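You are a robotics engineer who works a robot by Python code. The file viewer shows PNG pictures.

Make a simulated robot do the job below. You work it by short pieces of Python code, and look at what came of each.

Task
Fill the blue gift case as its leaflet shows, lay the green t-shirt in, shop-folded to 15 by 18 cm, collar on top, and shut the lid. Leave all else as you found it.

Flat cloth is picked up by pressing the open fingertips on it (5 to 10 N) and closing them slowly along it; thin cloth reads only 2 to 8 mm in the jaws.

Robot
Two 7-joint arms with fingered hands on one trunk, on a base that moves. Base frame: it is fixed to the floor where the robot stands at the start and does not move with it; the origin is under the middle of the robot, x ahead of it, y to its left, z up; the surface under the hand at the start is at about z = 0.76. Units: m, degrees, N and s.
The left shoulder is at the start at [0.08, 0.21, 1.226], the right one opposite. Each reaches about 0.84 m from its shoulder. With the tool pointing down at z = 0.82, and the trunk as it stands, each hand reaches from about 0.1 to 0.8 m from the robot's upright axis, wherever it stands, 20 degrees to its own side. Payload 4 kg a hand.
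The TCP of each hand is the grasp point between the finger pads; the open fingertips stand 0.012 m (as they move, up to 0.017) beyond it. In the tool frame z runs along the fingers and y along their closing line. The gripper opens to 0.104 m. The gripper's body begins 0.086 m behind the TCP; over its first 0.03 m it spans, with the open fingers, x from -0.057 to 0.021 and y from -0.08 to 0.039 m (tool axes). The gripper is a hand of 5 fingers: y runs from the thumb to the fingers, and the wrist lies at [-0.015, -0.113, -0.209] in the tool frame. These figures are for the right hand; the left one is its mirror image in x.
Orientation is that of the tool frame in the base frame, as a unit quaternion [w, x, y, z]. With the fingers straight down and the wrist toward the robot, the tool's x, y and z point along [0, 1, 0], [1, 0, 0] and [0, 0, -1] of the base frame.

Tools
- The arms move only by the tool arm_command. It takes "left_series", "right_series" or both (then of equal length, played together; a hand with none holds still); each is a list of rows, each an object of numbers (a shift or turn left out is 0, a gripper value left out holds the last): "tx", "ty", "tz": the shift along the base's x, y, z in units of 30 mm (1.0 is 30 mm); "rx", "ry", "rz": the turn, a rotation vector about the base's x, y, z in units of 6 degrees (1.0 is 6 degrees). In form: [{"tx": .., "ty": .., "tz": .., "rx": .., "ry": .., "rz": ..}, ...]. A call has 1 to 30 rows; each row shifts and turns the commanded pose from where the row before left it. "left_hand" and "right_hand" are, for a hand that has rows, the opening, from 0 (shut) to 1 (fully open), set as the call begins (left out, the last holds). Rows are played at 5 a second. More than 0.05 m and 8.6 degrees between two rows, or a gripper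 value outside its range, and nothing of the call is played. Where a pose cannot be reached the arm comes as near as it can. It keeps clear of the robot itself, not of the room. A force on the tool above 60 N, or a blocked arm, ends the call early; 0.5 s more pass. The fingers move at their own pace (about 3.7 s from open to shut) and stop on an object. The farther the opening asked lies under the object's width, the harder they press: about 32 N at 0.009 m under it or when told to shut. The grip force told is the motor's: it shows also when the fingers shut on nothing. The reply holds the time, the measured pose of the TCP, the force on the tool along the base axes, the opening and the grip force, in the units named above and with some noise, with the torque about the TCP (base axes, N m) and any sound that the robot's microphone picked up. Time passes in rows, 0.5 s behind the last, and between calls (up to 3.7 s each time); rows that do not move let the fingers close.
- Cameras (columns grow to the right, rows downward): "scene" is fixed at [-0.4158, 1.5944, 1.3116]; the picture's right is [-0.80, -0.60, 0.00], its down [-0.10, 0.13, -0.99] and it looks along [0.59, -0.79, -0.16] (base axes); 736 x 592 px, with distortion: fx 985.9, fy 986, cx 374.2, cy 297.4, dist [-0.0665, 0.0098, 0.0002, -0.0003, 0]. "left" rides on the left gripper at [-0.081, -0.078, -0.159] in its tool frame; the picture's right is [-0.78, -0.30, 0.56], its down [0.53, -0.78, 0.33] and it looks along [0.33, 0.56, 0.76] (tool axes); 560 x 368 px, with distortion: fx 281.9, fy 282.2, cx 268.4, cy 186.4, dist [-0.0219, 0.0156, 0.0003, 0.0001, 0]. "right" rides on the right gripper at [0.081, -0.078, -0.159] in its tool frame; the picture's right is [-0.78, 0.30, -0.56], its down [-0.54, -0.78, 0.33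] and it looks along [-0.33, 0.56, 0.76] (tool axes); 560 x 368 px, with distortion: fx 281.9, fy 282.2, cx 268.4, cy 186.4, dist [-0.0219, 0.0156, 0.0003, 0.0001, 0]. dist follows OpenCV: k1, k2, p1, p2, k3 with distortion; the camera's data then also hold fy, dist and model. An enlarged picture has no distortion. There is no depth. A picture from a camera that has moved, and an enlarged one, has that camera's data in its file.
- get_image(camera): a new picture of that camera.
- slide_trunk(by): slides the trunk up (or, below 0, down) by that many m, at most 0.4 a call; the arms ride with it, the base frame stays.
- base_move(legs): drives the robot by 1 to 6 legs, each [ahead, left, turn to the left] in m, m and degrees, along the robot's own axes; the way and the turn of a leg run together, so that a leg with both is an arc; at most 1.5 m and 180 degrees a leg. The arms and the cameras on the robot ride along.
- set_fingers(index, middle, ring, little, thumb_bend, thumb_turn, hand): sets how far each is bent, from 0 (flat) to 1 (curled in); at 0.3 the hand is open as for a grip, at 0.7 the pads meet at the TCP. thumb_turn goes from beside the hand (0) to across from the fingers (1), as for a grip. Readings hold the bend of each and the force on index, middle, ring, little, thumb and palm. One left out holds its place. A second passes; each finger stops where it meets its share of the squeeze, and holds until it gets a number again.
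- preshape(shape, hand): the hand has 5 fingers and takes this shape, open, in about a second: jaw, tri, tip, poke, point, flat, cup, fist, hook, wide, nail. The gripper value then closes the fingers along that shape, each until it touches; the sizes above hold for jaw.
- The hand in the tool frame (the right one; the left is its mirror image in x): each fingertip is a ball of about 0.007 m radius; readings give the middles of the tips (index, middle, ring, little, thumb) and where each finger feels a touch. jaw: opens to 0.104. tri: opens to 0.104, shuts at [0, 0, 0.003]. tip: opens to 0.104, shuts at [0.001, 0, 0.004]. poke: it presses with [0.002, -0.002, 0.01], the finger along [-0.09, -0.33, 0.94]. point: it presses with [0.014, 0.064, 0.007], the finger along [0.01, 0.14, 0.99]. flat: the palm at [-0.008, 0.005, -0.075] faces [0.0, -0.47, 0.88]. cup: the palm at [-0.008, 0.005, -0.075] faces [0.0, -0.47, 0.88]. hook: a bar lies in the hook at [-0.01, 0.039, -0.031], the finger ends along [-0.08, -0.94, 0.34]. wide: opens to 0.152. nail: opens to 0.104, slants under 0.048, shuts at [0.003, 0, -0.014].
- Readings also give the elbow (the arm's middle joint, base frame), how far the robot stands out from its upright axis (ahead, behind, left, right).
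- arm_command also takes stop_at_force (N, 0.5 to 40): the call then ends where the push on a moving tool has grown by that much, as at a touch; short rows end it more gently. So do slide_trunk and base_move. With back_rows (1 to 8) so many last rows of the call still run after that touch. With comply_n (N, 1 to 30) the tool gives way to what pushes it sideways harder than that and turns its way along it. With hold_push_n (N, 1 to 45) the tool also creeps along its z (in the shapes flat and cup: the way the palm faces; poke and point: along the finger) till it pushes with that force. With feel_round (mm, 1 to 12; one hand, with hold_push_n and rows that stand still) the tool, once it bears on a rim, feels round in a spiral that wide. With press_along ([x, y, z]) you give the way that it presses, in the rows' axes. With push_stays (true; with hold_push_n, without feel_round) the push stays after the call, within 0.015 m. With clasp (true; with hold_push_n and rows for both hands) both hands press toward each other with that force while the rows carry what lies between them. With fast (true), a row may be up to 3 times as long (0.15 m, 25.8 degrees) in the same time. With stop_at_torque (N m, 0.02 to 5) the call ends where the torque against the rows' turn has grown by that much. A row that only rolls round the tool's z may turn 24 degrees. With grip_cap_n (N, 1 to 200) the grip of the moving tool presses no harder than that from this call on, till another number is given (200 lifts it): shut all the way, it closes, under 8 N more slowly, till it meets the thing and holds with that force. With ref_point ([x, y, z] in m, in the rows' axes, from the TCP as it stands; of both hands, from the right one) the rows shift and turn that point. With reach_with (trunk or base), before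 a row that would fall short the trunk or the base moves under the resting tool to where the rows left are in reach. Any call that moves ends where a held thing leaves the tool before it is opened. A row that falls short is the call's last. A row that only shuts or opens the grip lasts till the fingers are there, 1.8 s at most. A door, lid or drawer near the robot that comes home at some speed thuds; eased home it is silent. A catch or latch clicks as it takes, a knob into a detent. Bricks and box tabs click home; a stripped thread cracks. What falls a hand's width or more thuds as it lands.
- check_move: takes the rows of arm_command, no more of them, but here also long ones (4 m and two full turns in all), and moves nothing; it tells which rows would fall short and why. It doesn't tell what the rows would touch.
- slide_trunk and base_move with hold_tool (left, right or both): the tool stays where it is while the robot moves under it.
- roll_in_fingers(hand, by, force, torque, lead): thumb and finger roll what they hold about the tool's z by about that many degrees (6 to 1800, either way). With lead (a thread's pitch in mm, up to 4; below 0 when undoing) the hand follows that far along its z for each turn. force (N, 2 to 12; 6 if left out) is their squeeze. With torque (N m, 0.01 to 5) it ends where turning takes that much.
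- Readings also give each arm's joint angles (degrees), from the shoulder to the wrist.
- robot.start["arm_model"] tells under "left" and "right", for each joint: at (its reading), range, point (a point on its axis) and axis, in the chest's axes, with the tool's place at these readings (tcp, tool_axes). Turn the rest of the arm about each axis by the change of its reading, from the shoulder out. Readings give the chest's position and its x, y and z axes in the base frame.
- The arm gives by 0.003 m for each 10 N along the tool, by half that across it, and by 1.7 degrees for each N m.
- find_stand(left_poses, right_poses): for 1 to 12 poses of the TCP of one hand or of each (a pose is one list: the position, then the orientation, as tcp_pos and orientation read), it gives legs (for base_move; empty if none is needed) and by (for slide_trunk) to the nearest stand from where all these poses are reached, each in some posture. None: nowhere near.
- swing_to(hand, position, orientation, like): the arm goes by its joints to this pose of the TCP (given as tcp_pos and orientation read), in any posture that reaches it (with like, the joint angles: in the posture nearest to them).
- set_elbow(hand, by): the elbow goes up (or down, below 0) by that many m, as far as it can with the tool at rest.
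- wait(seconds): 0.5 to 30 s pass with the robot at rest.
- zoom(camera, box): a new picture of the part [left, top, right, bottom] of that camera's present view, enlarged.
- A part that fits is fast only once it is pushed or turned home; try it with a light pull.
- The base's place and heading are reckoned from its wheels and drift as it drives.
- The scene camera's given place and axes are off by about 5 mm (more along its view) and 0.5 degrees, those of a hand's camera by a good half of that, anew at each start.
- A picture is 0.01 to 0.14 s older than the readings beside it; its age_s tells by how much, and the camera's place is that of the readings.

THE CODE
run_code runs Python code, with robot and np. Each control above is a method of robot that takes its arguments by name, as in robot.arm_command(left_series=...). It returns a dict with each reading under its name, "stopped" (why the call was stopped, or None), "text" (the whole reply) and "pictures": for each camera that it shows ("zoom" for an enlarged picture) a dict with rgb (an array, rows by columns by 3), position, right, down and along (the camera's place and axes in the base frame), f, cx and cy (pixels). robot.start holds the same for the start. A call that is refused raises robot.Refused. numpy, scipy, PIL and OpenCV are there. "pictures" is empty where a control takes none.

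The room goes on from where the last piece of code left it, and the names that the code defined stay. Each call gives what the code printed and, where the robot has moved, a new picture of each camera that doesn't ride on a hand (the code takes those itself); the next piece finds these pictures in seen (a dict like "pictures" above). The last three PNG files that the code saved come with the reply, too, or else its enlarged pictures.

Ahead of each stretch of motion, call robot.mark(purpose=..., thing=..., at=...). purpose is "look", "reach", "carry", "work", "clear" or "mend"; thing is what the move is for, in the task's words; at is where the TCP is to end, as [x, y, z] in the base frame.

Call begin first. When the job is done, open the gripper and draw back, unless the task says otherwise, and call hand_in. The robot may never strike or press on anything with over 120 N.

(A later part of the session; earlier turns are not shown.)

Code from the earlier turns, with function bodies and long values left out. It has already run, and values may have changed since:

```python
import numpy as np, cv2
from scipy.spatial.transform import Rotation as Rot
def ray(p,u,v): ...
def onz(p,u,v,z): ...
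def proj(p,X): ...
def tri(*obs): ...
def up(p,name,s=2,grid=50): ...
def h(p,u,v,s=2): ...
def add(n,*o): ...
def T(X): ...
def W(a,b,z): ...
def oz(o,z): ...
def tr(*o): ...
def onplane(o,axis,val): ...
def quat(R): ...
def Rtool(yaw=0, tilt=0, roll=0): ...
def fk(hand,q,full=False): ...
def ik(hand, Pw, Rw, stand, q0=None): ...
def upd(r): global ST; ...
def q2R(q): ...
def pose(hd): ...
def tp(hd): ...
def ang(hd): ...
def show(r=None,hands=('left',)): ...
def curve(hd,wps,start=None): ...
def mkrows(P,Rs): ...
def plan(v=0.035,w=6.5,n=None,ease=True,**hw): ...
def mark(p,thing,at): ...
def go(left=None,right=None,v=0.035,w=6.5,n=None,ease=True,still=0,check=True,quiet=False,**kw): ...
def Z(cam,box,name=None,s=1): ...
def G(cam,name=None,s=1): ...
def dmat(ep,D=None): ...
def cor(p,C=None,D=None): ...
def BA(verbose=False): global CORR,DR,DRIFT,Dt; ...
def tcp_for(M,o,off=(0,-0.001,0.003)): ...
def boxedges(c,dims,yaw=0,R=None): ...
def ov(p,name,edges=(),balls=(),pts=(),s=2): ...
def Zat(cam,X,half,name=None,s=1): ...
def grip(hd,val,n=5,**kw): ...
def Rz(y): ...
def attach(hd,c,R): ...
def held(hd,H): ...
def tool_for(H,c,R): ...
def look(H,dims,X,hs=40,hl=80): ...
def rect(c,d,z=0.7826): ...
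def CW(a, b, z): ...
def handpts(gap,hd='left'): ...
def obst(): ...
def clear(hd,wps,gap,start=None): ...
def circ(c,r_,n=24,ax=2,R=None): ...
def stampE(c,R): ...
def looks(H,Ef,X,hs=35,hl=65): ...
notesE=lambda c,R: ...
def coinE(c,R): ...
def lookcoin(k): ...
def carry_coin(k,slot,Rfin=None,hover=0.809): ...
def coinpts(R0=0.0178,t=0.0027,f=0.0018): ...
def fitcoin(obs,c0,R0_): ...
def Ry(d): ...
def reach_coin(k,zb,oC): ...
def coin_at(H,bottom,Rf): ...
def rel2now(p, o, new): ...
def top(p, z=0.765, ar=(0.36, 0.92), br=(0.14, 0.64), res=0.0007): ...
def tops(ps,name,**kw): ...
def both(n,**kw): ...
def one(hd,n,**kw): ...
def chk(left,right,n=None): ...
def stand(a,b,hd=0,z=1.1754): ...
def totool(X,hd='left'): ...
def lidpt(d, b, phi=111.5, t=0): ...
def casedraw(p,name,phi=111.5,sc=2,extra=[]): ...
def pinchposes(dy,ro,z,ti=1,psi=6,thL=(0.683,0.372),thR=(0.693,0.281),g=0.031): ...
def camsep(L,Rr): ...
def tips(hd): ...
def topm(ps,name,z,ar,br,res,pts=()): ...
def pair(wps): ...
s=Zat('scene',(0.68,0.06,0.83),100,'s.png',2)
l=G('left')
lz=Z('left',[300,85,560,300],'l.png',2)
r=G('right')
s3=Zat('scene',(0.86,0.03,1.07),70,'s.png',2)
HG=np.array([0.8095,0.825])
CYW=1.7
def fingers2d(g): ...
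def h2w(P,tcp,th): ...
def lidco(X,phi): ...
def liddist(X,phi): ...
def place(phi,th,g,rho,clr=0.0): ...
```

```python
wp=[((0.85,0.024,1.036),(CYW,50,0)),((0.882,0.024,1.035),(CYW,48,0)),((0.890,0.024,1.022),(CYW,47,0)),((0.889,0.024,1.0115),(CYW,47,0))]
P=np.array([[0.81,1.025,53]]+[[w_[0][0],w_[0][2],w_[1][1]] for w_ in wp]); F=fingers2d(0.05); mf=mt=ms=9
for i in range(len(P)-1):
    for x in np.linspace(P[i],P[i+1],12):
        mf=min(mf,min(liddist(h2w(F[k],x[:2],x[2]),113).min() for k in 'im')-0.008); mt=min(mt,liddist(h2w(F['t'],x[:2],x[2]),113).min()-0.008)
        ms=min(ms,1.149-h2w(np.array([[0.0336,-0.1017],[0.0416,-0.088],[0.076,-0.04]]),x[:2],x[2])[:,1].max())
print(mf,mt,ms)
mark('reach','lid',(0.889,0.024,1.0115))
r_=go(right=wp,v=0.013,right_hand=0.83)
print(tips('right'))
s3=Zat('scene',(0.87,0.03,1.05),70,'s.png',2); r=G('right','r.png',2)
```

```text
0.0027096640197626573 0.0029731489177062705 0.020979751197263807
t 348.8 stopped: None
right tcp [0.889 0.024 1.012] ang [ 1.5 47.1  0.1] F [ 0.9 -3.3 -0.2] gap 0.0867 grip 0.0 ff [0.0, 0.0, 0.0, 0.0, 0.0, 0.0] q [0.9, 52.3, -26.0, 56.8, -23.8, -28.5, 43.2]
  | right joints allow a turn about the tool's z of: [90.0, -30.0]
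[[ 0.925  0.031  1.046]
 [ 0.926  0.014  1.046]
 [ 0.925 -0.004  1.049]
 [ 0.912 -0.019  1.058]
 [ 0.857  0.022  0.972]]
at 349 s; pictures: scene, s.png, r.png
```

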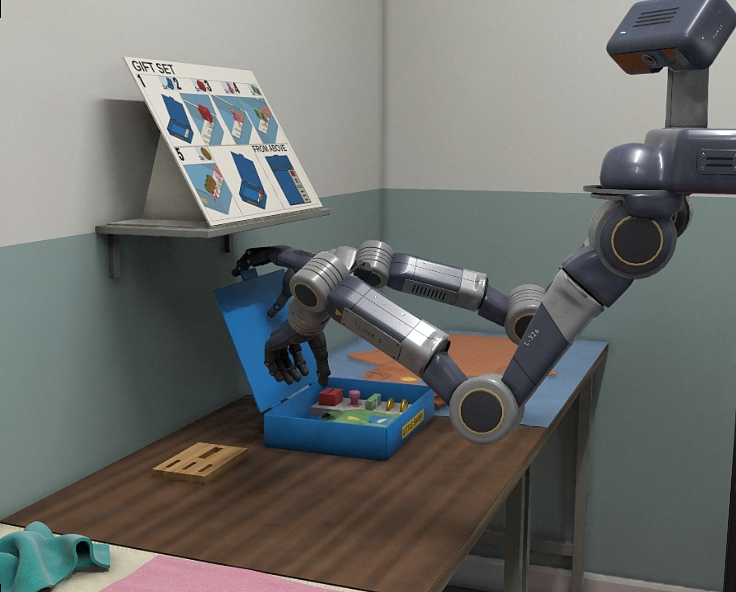

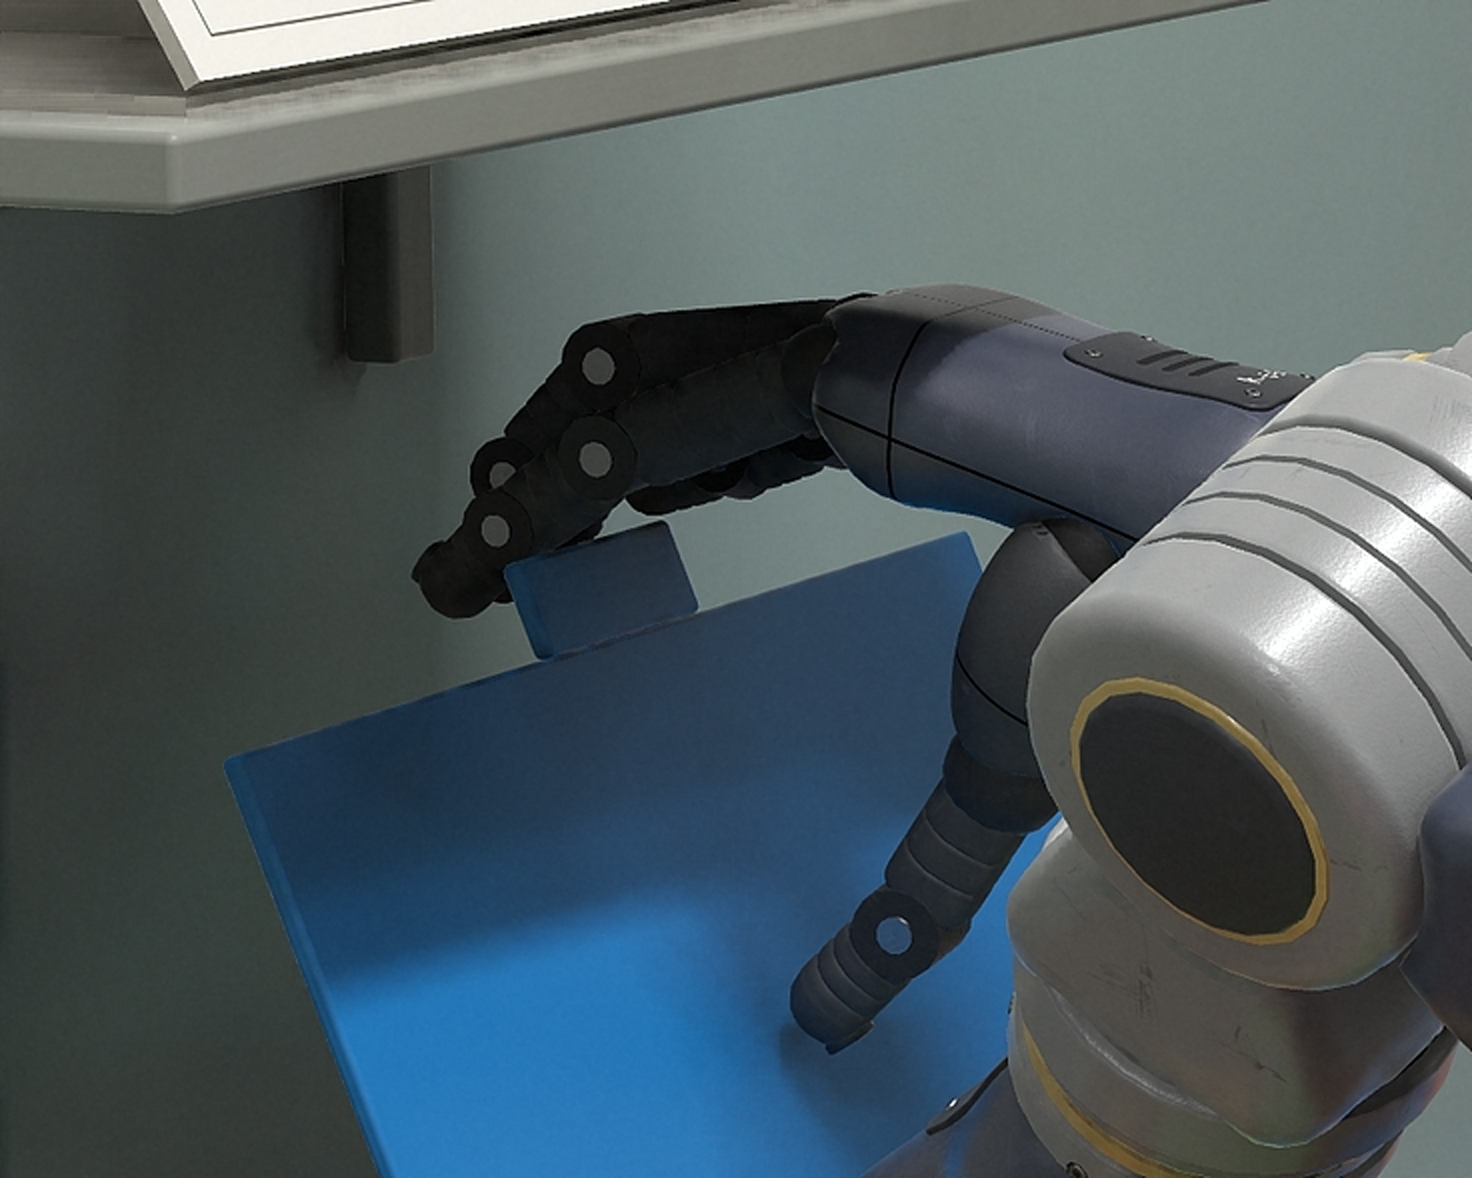

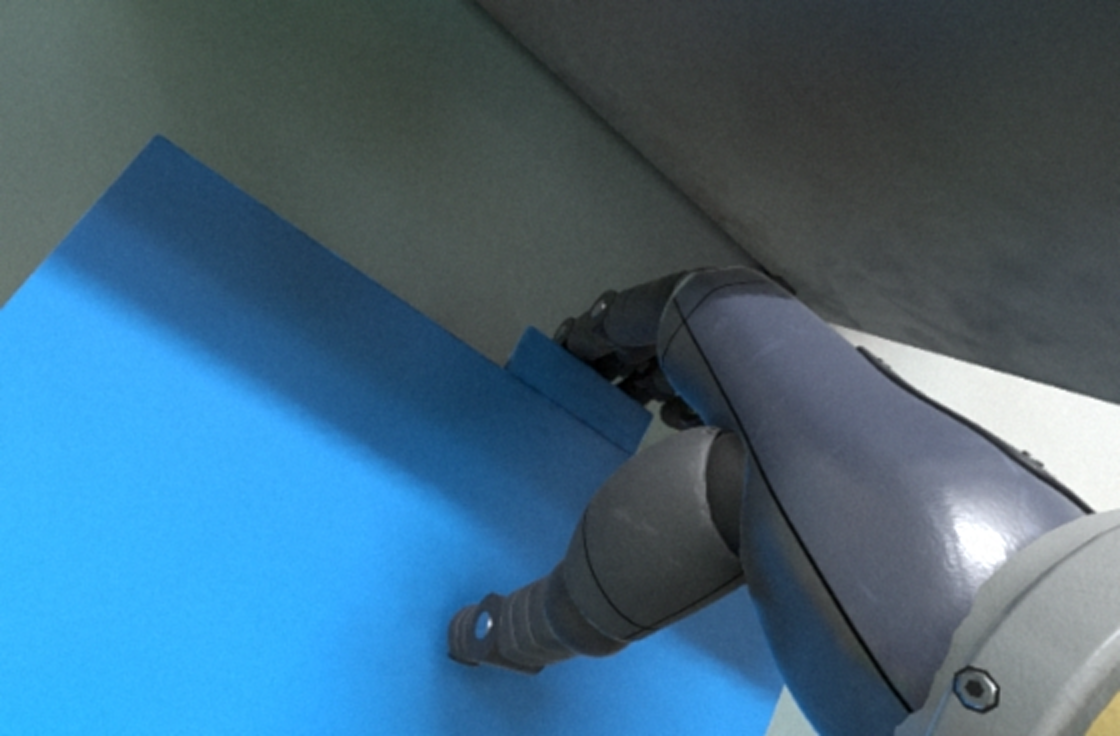

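```python
def arc(sched):
    Ps=[];Rs=[]
    P0,R0=pose('right'); Ps.append(P0); Rs.append(R0)
    for phi,th,g,rho,clr in sched:
        tcp,inf=place(phi,th,g,rho,clr); b=0.024+(tcp[0]-0.889)*np.tan(np.radians(CYW))
        Ps.append(W(tcp[0],b,tcp[1])); Rs.append(Rtool(CYW,th,0)); print(round(phi,1),tcp,{k:float(v) for k,v in inf.items()})
    return mkrows(np.array(Ps),Rot.from_matrix(np.array(Rs)))
sched=[]
for i,phi in enumerate([112,110,107.5,105,102.5,100,97.5,95.5,94,93],1):
    sched.append((phi,np.interp(phi,[93,100,110,113],[52,51,47,47]),max(0.027,0.05-0.0028*i),0.2445,0))
rows=arc(sched); print(robot.check_move(right_series=rows)['text'][:200]); print(np.array([[r_[k] for k in ('tx','ty','tz')] for r_ in rows])*0.03)
```

```text
112 [0.885 1.012] {'t': 0.0204, 'thumb': 0.0034, 'thumb_rho': 0.157, 'shelf': 0.043}
110 [0.878 1.019] {'t': 0.019, 'thumb': 0.0056, 'thumb_rho': 0.163, 'shelf': 0.037}
107.5 [0.869 1.025] {'t': 0.0178, 'thumb': 0.0066, 'thumb_rho': 0.169, 'shelf': 0.031}
105 [0.861 1.03 ] {'t': 0.0168, 'thumb': 0.0071, 'thumb_rho': 0.175, 'shelf': 0.027}
102.5 [0.852 1.035] {'t': 0.016, 'thumb': 0.0071, 'thumb_rho': 0.181, 'shelf': 0.024}
100 [0.843 1.04 ] {'t': 0.015, 'thumb': 0.0071, 'thumb_rho': 0.187, 'shelf': 0.021}
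97.5 [0.833 1.044] {'t': 0.0142, 'thumb': 0.0071, 'thumb_rho': 0.193, 'shelf': 0.021}
95.5 [0.826 1.048] {'t': 0.0136, 'thumb': 0.0062, 'thumb_rho': 0.199, 'shelf': 0.024}
94 [0.82  1.049] {'t': 0.0132, 'thumb': 0.0069, 'thumb_rho': 0.2, 'shelf': 0.026}
93 [0.816 1.05 ] {'t': 0.013, 'thumb': 0.0078, 'thumb_rho': 0.201, 'shelf': 0.025}
every row is in reach
right fingertips at the last pose, as now bent (base frame): [[0.813, 0.252, 1.086], [0.818, 0.236, 1.086], [0.821, 0.219, 1.089], [0.812, 0.201, 1.098], [0.754, 0.228, 1.008]]
[[-0.004 -0.001  0.   ]
 [-0.007 -0.002  0.006]
 [-0.008 -0.003  0.006]
 [-0.008 -0.003  0.006]
 [-0.008 -0.003  0.005]
 [-0.009 -0.003  0.005]
 [-0.009 -0.003  0.004]
 [-0.007 -0.002  0.004]
 [-0.006 -0.002  0.001]
 [-0.004 -0.001  0.   ]]
at 349 s; pictures: scene
```

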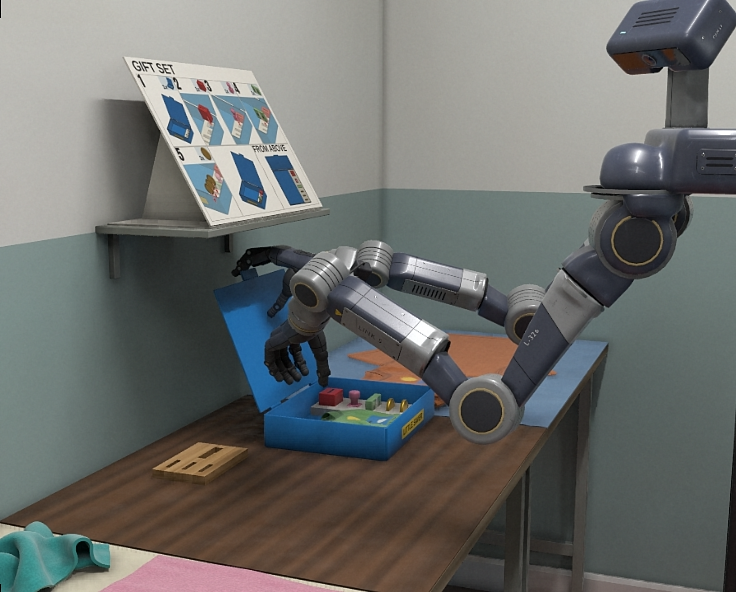

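```python
mark('work','lid',(0.571,0.0145,0.826))
r_=upd(robot.arm_command(right_series=rows,right_hand=0.385)); show(r_,('right',))
s3=Zat('scene',(0.80,0.03,0.95),130,'s.png',2); r=G('right','r.png',2); l=G('left','l.png',2)
```

```text
t 351.1 stopped: None
right tcp [0.815 0.021 1.05 ] ang [ 2.4 51.8 -0.4] F [ 2.8 -2.2  0.8] gap 0.0389 grip 0.0 ff [0.0, 0.0, 0.3, 0.0, 0.0, 0.0] q [6.1, 41.5, -29.4, 80.9, -23.1, -36.7, 38.4]
  | right joints allow a turn about the tool's z of: [160.0, -50.0]
at 351 s; pictures: scene, s.png, r.png, l.png
```

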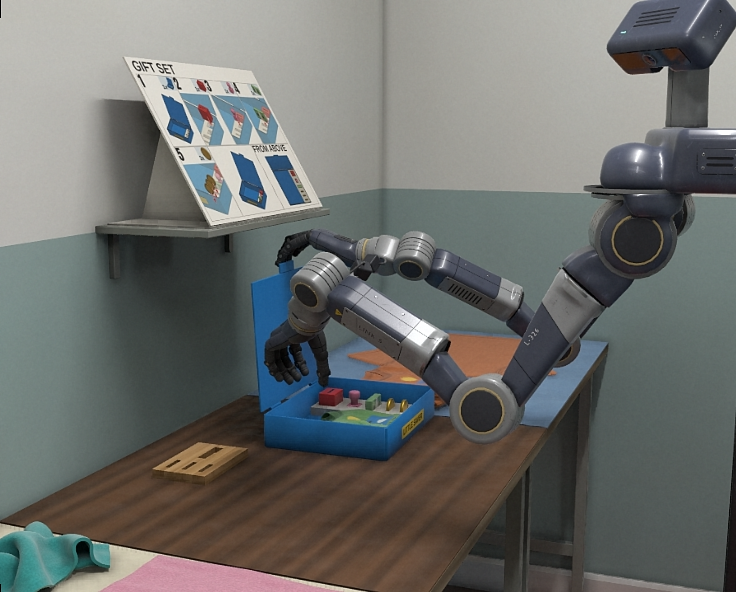

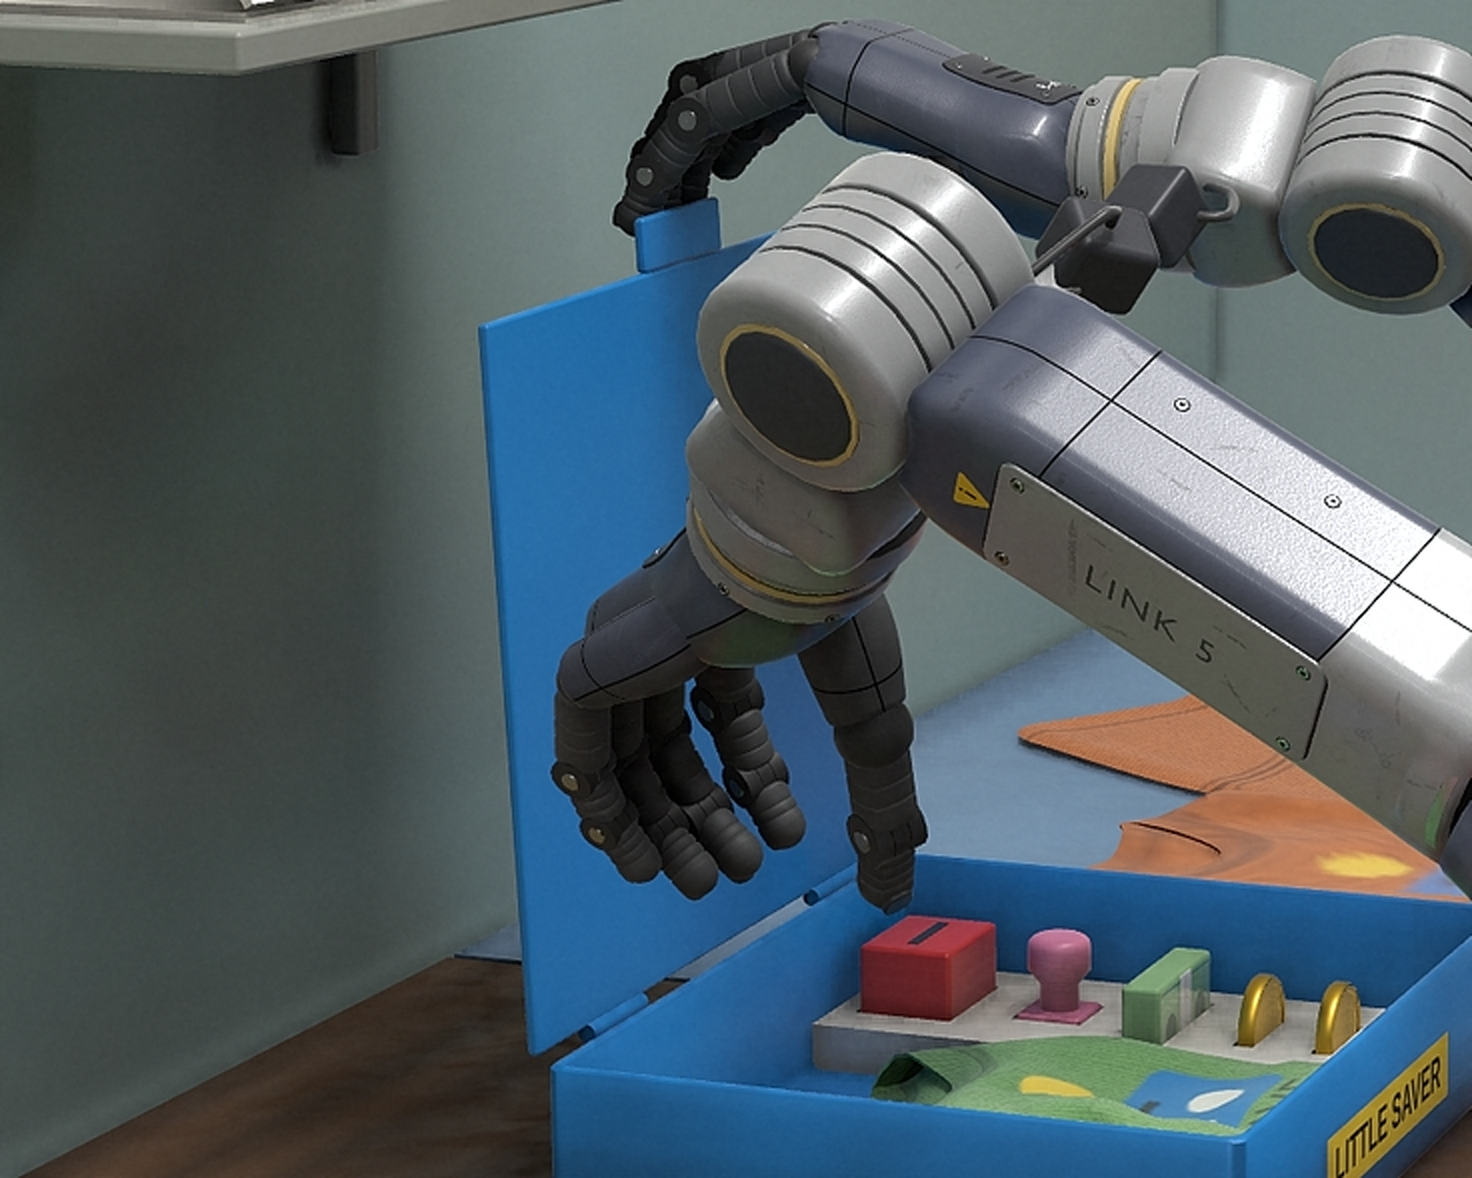

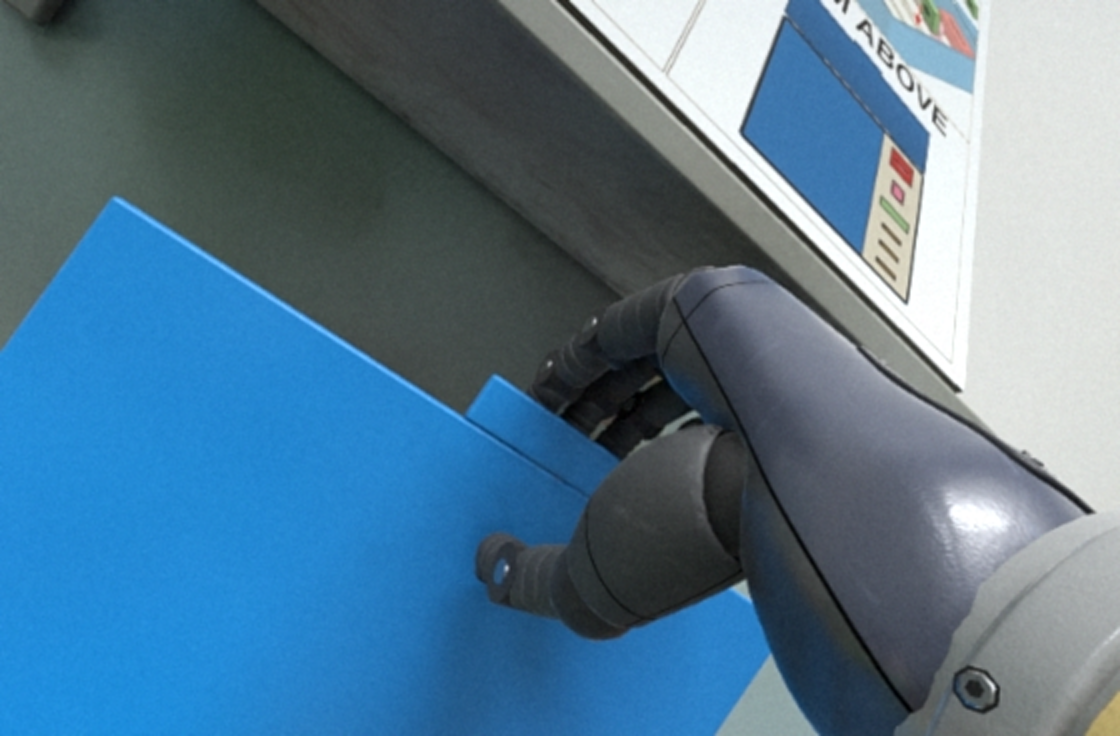

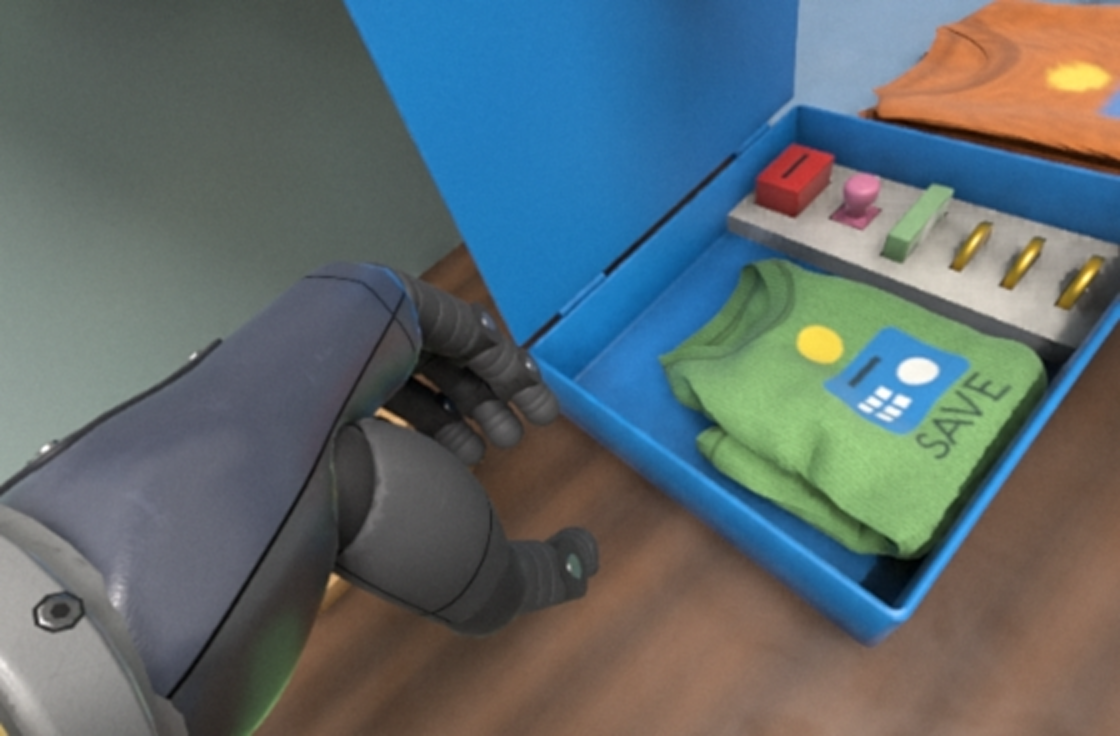

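```python
phis=[90.5,86.5,81.5,76,70.5,65,59.5,54,48.5,43,37.5,32,27,22,17.5,13.5,10,7.5,6]
sched=[]
for i,phi in enumerate(phis,1):
    g=max(0.0175,0.0265-0.0028*i); rho=np.interp(phi,[0,5,20,40,55,70,80,93],[0.224,0.225,0.230,0.237,0.241,0.244,0.245,0.2445])
    sched.append((phi,np.interp(phi,[0,20,55,93],[50,50,52,52]),g,rho,0))
rows=arc(sched); c=robot.check_move(right_series=rows); print(c['text'][:300])
assert 'every row is in reach' in c['text']
r_=upd(robot.arm_command(right_series=rows,right_hand=0.205)); show(r_,('right',)); print(tips('right'))
s3=Zat('scene',(0.64,0.03,0.83),100,'s.png',2); r=G('right','r.png',2); l=G('left','l.png',2)
```

```text
90.5 [0.806 1.053] {'t': 0.0122, 'thumb': 0.0064, 'thumb_rho': 0.208, 'shelf': 0.023}
86.5 [0.79  1.056] {'t': 0.0114, 'thumb': 0.006, 'thumb_rho': 0.214, 'shelf': 0.023}
81.5 [0.769 1.057] {'t': 0.0104, 'thumb': 0.0055, 'thumb_rho': 0.221, 'shelf': 0.036}
76 [0.746 1.053] {'t': 0.0098, 'thumb': 0.0074, 'thumb_rho': 0.224, 'shelf': 0.059}
70.5 [0.723 1.047] {'t': 0.0094, 'thumb': 0.0097, 'thumb_rho': 0.226, 'shelf': 0.082}
65 [0.701 1.038] {'t': 0.0094, 'thumb': 0.0112, 'thumb_rho': 0.228, 'shelf': 0.106}
59.5 [0.681 1.027] {'t': 0.0094, 'thumb': 0.0125, 'thumb_rho': 0.23, 'shelf': 0.129}
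54 [0.662 1.014] {'t': 0.0094, 'thumb': 0.0135, 'thumb_rho': 0.232, 'shelf': 0.152}
48.5 [0.644 0.999] {'t': 0.0094, 'thumb': 0.0142, 'thumb_rho': 0.234, 'shelf': 0.174}
43 [0.628 0.983] {'t': 0.0094, 'thumb': 0.0146, 'thumb_rho': 0.236, 'shelf': 0.195}
37.5 [0.614 0.965] {'t': 0.0094, 'thumb': 0.0146, 'thumb_rho': 0.238, 'shelf': 0.216}
32 [0.602 0.946] {'t': 0.0094, 'thumb': 0.0142, 'thumb_rho': 0.24, 'shelf': 0.236}
27 [0.592 0.928] {'t': 0.0094, 'thumb': 0.0135, 'thumb_rho': 0.241, 'shelf': 0.254}
22 [0.585 0.909] {'t': 0.0094, 'thumb': 0.0123, 'thumb_rho': 0.242, 'shelf': 0.271}
17.5 [0.579 0.892] {'t': 0.0094, 'thumb': 0.0106, 'thumb_rho': 0.243, 'shelf': 0.286}
13.5 [0.576 0.876] {'t': 0.0094, 'thumb': 0.009, 'thumb_rho': 0.244, 'shelf': 0.3}
10 [0.574 0.863] {'t': 0.0094, 'thumb': 0.0076, 'thumb_rho': 0.245, 'shelf': 0.311}
7.5 [0.573 0.853] {'t': 0.0094, 'thumb': 0.0065, 'thumb_rho': 0.245, 'shelf': 0.318}
6 [0.572 0.847] {'t': 0.0094, 'thumb': 0.0058, 'thumb_rho': 0.246, 'shelf': 0.323}
every row is in reach
right fingertips at the last pose, as now bent (base frame): [[0.567, 0.177, 0.865], [0.572, 0.161, 0.865], [0.575, 0.144, 0.869], [0.571, 0.128, 0.878], [0.534, 0.161, 0.824]]
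t 355.5 stopped: None
right tcp [0.572 0.015 0.848] ang [ 1.4 49.8 -0. ] F [ 1.5 -2.2 -2.3] gap 0.0209 grip 0.1 ff [0.0, 0.0, 0.0, 0.0, 0.7, 0.0] q [16.6, -21.2, -30.3, 103.9, -107.2, -11.5, 97.4]
  | right joints allow a turn about the tool's z of: [130.0, -320.0]
[[ 0.586  0.021  0.859]
 [ 0.587  0.005  0.859]
 [ 0.585 -0.013  0.862]
 [ 0.577 -0.028  0.871]
 [ 0.562  0.015  0.831]]
at 356 s; pictures: scene, s.png, r.png, l.png
```

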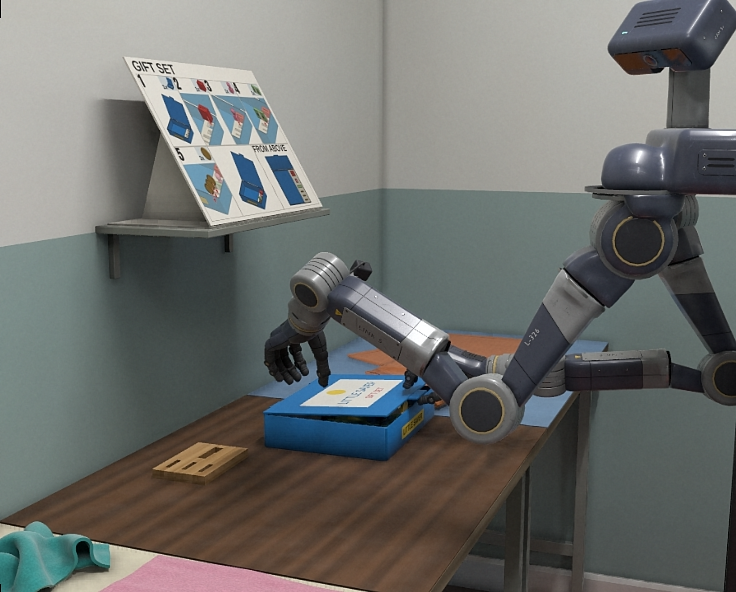

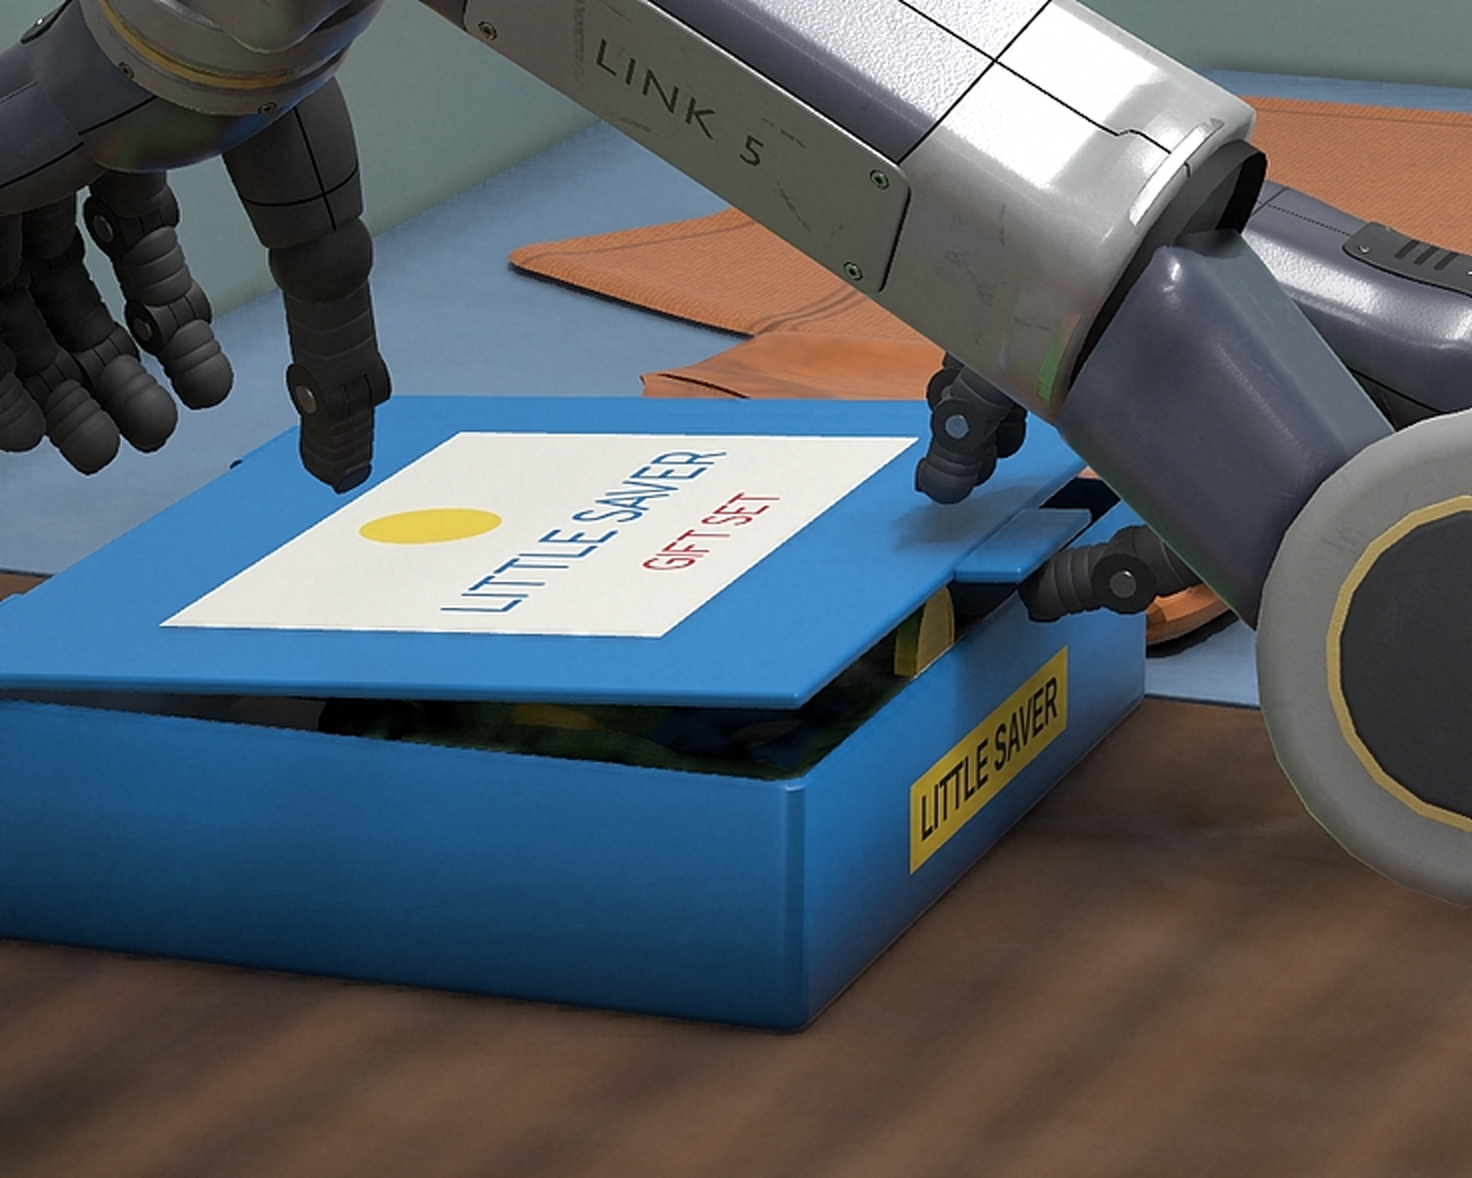

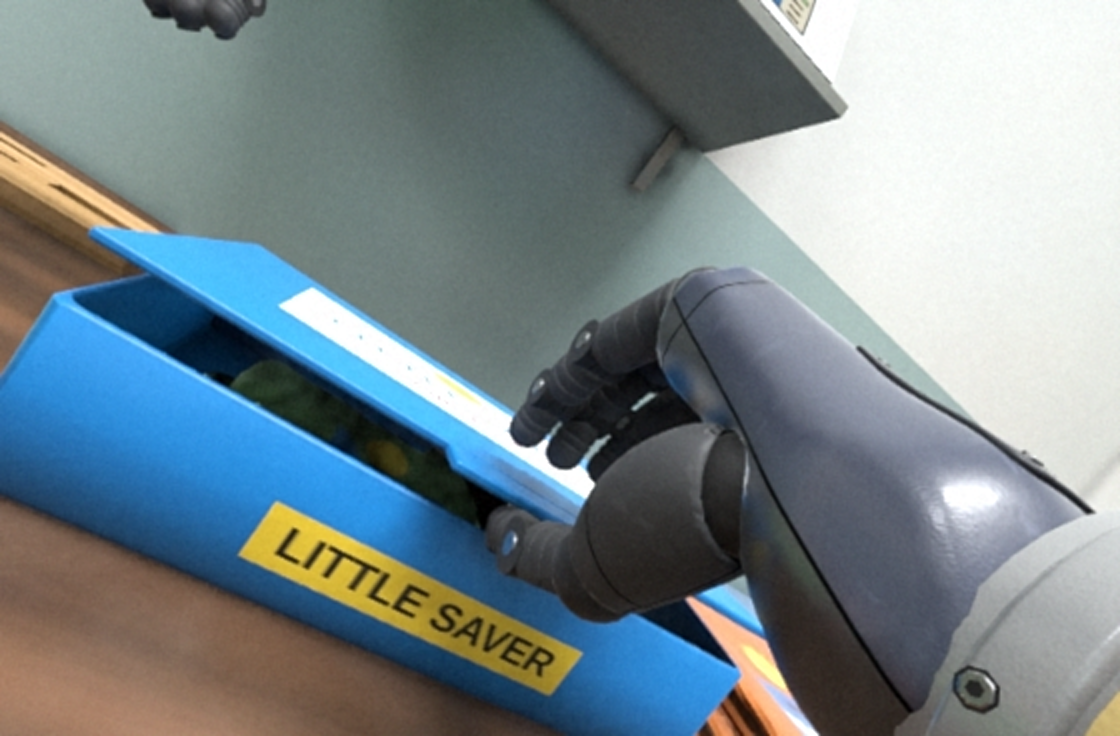

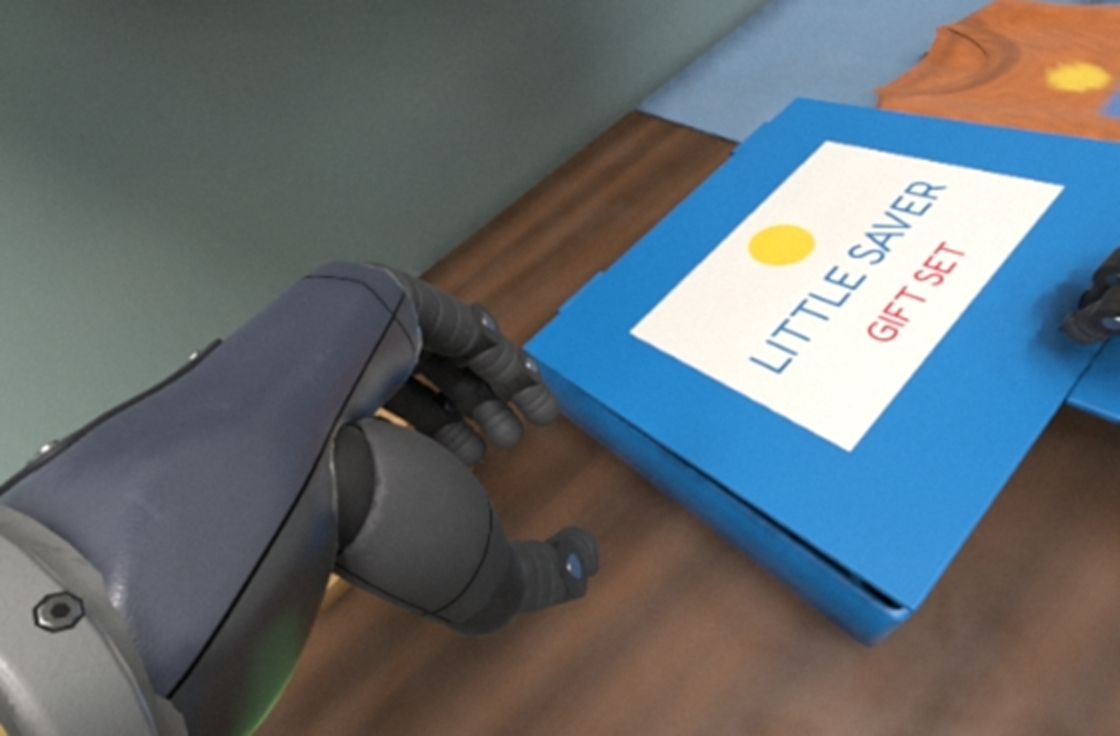

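```python
rows=[dict(tz=-x/0.03) for x in (0.003,0.004,0.004,0.003,0.003,0.003,0.003,0.002,0.002,0.002,0.002,0.002,0.002,0.002)]
r_=upd(robot.arm_command(right_series=rows,stop_at_force=12)); show(r_,('right',)); print(tips('right'))
s3=Zat('scene',(0.64,0.03,0.83),100,'s.png',2); r=G('right','r.png',2); l=G('left','l.png',2)
```

```text
t 358.4 stopped: stopped in row 12 (right hand): the force on the tool changed by as much as was asked; the commanded pose now lies on the row's line, as far along as the tool got
right tcp [0.573 0.015 0.828] ang [ 0.9 50.8  0.1] F [ 3.3 -1.8  5. ] gap 0.0225 grip 0.2 ff [1.0, 4.4, 0.0, 0.1, 0.0, 0.1] q [4.8, -18.9, -22.4, 99.2, -116.9, -17.4, 111.4]
  | right joints allow a turn about the tool's z of: [130.0, -100.0]
  | stopped in row 12 (right hand): the force on the tool changed by as much as was asked; the commanded pose now lies on the row's line, as far along as the tool got
[[ 0.586  0.02   0.839]
 [ 0.587  0.004  0.84 ]
 [ 0.585 -0.013  0.842]
 [ 0.577 -0.028  0.852]
 [ 0.563  0.015  0.811]]
at 358 s; pictures: scene, s.png, r.png, l.png
```

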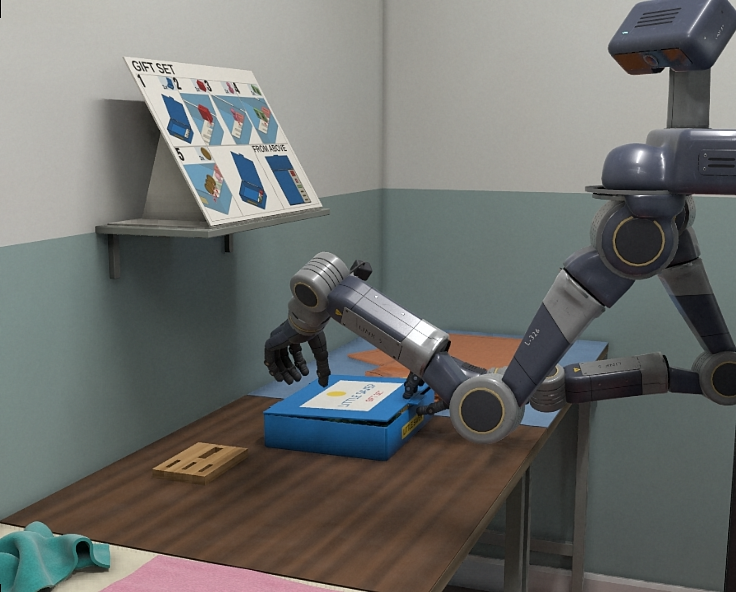

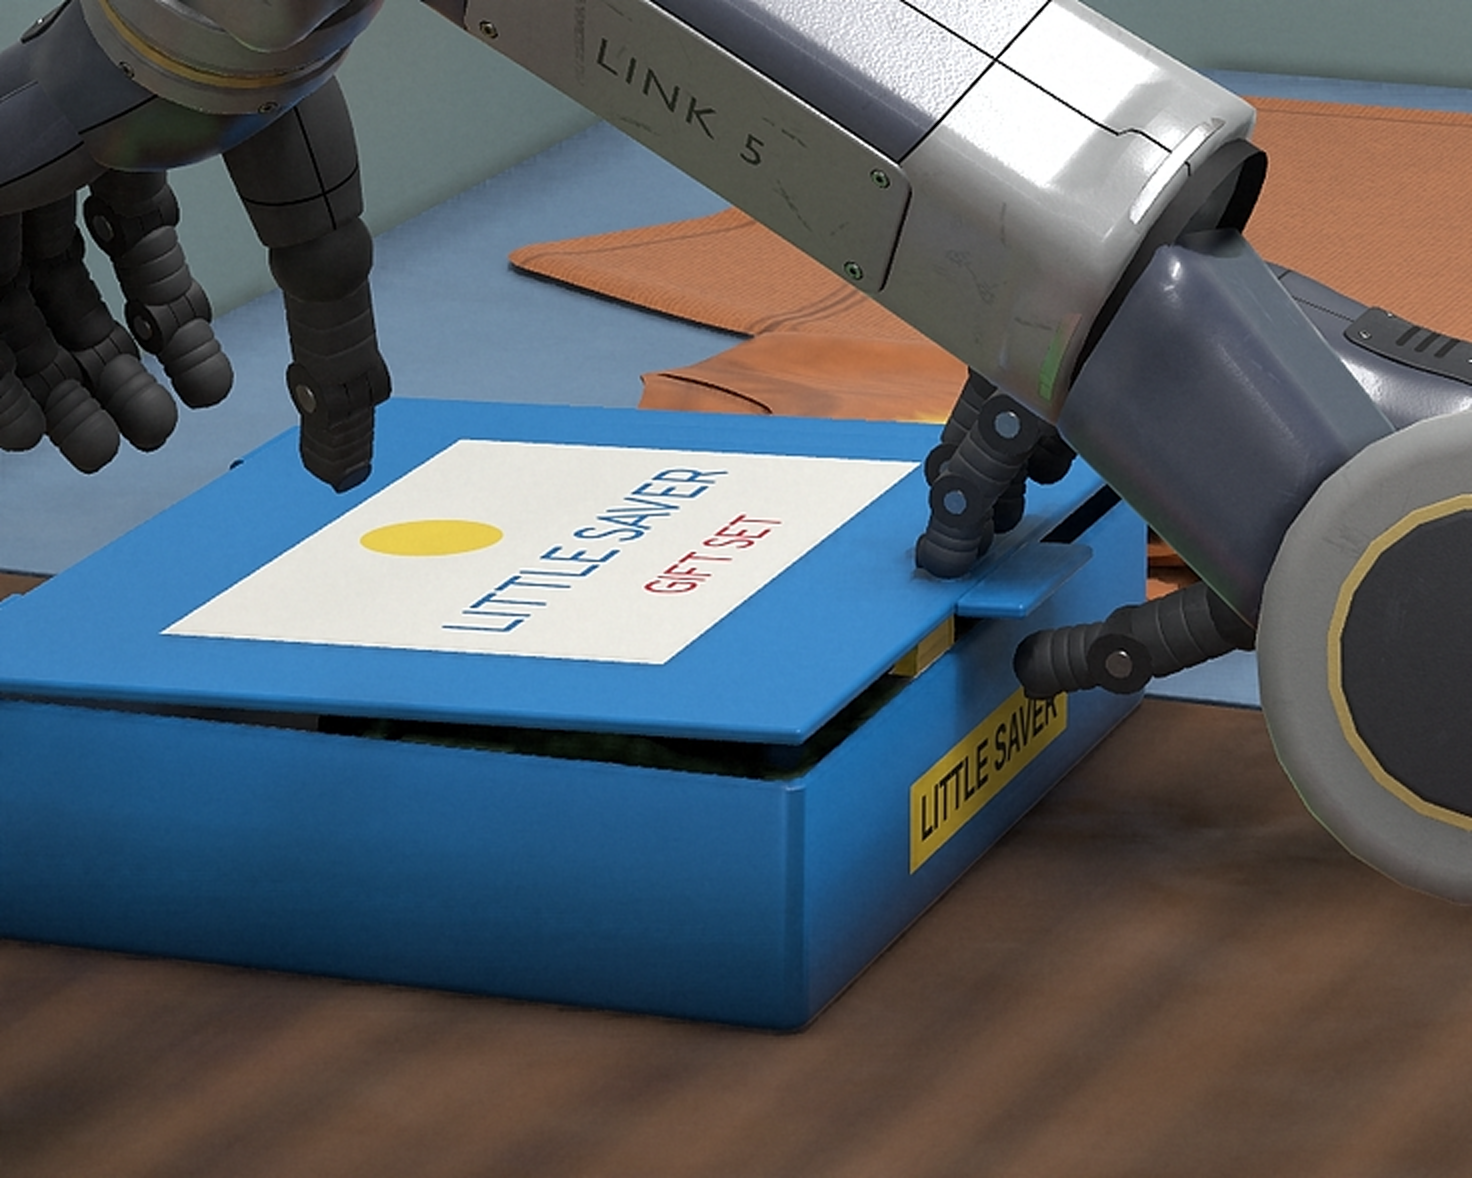

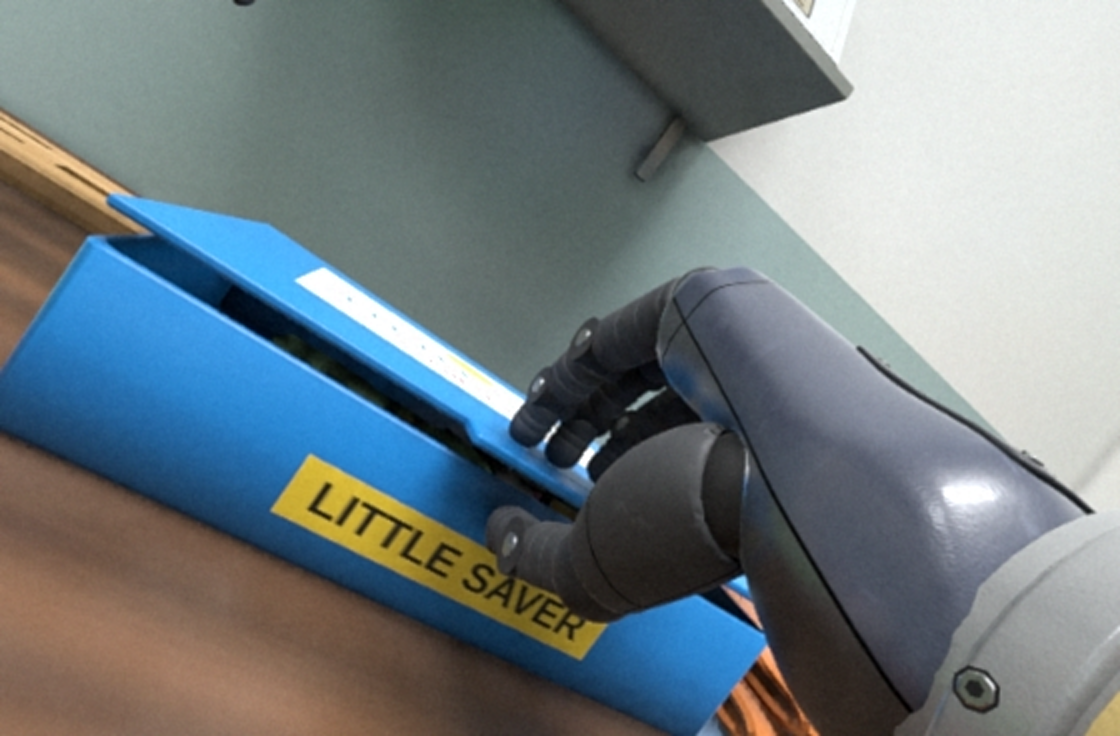

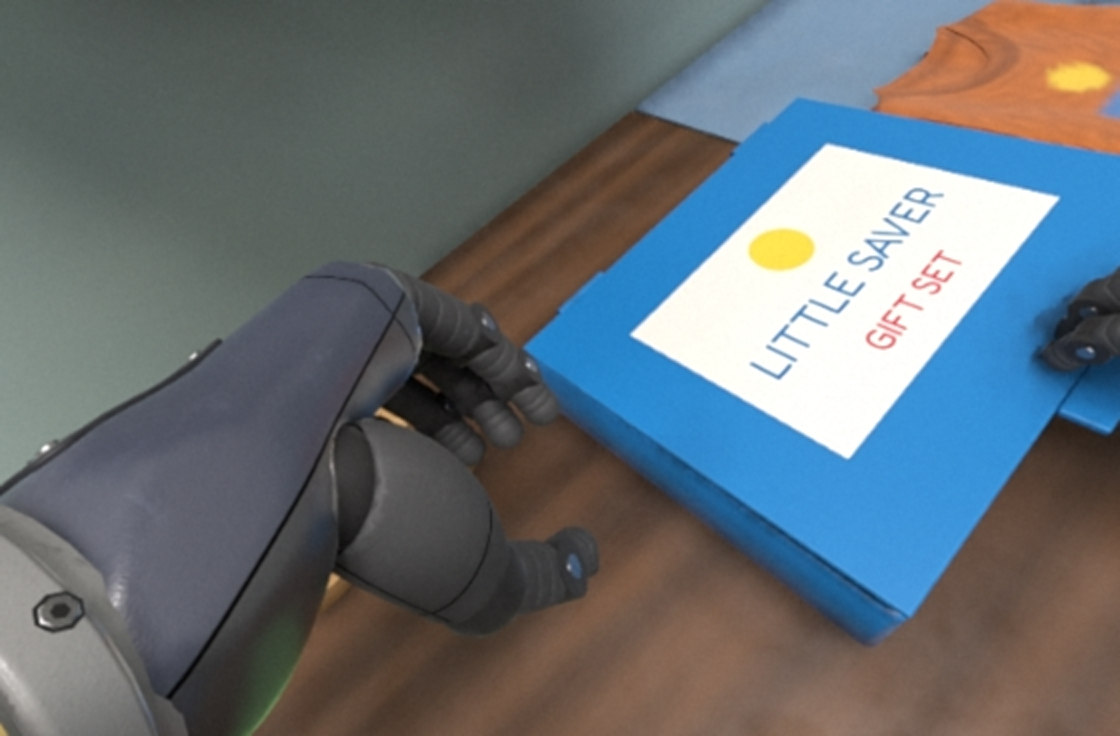

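```python
rows=[dict(tz=-0.002/0.03)]*13
r_=upd(robot.arm_command(right_series=rows,stop_at_force=20,grip_cap_n=200)); show(r_,('right',)); print(tips('right'))
s3=Zat('scene',(0.64,0.03,0.83),100,'s.png',2); r=G('right','r.png',2)
```

```text
t 361.5 stopped: stopped in row 13 (right hand): the force on the tool changed by as much as was asked; the commanded pose now lies on the row's line, as far along as the tool got
right tcp [0.572 0.014 0.821] ang [ 1.5 52.6 -0.5] F [ 3.9 -2.9  6.4] gap 0.0202 grip 0.1 ff [0.2, 6.8, 0.0, 0.0, 0.1, 0.1] q [-2.3, -18.2, -17.7, 96.4, -123.6, -21.8, 119.7]
  | right joints allow a turn about the tool's z of: [130.0, -100.0]
  | heard: click
  | stopped in row 13 (right hand): the force on the tool changed by as much as was asked; the commanded pose now lies on the row's line, as far along as the tool got
[[ 0.584  0.021  0.832]
 [ 0.585  0.004  0.831]
 [ 0.583 -0.013  0.836]
 [ 0.575 -0.028  0.845]
 [ 0.563  0.015  0.804]]
at 361 s; pictures: scene, s.png, r.png
```

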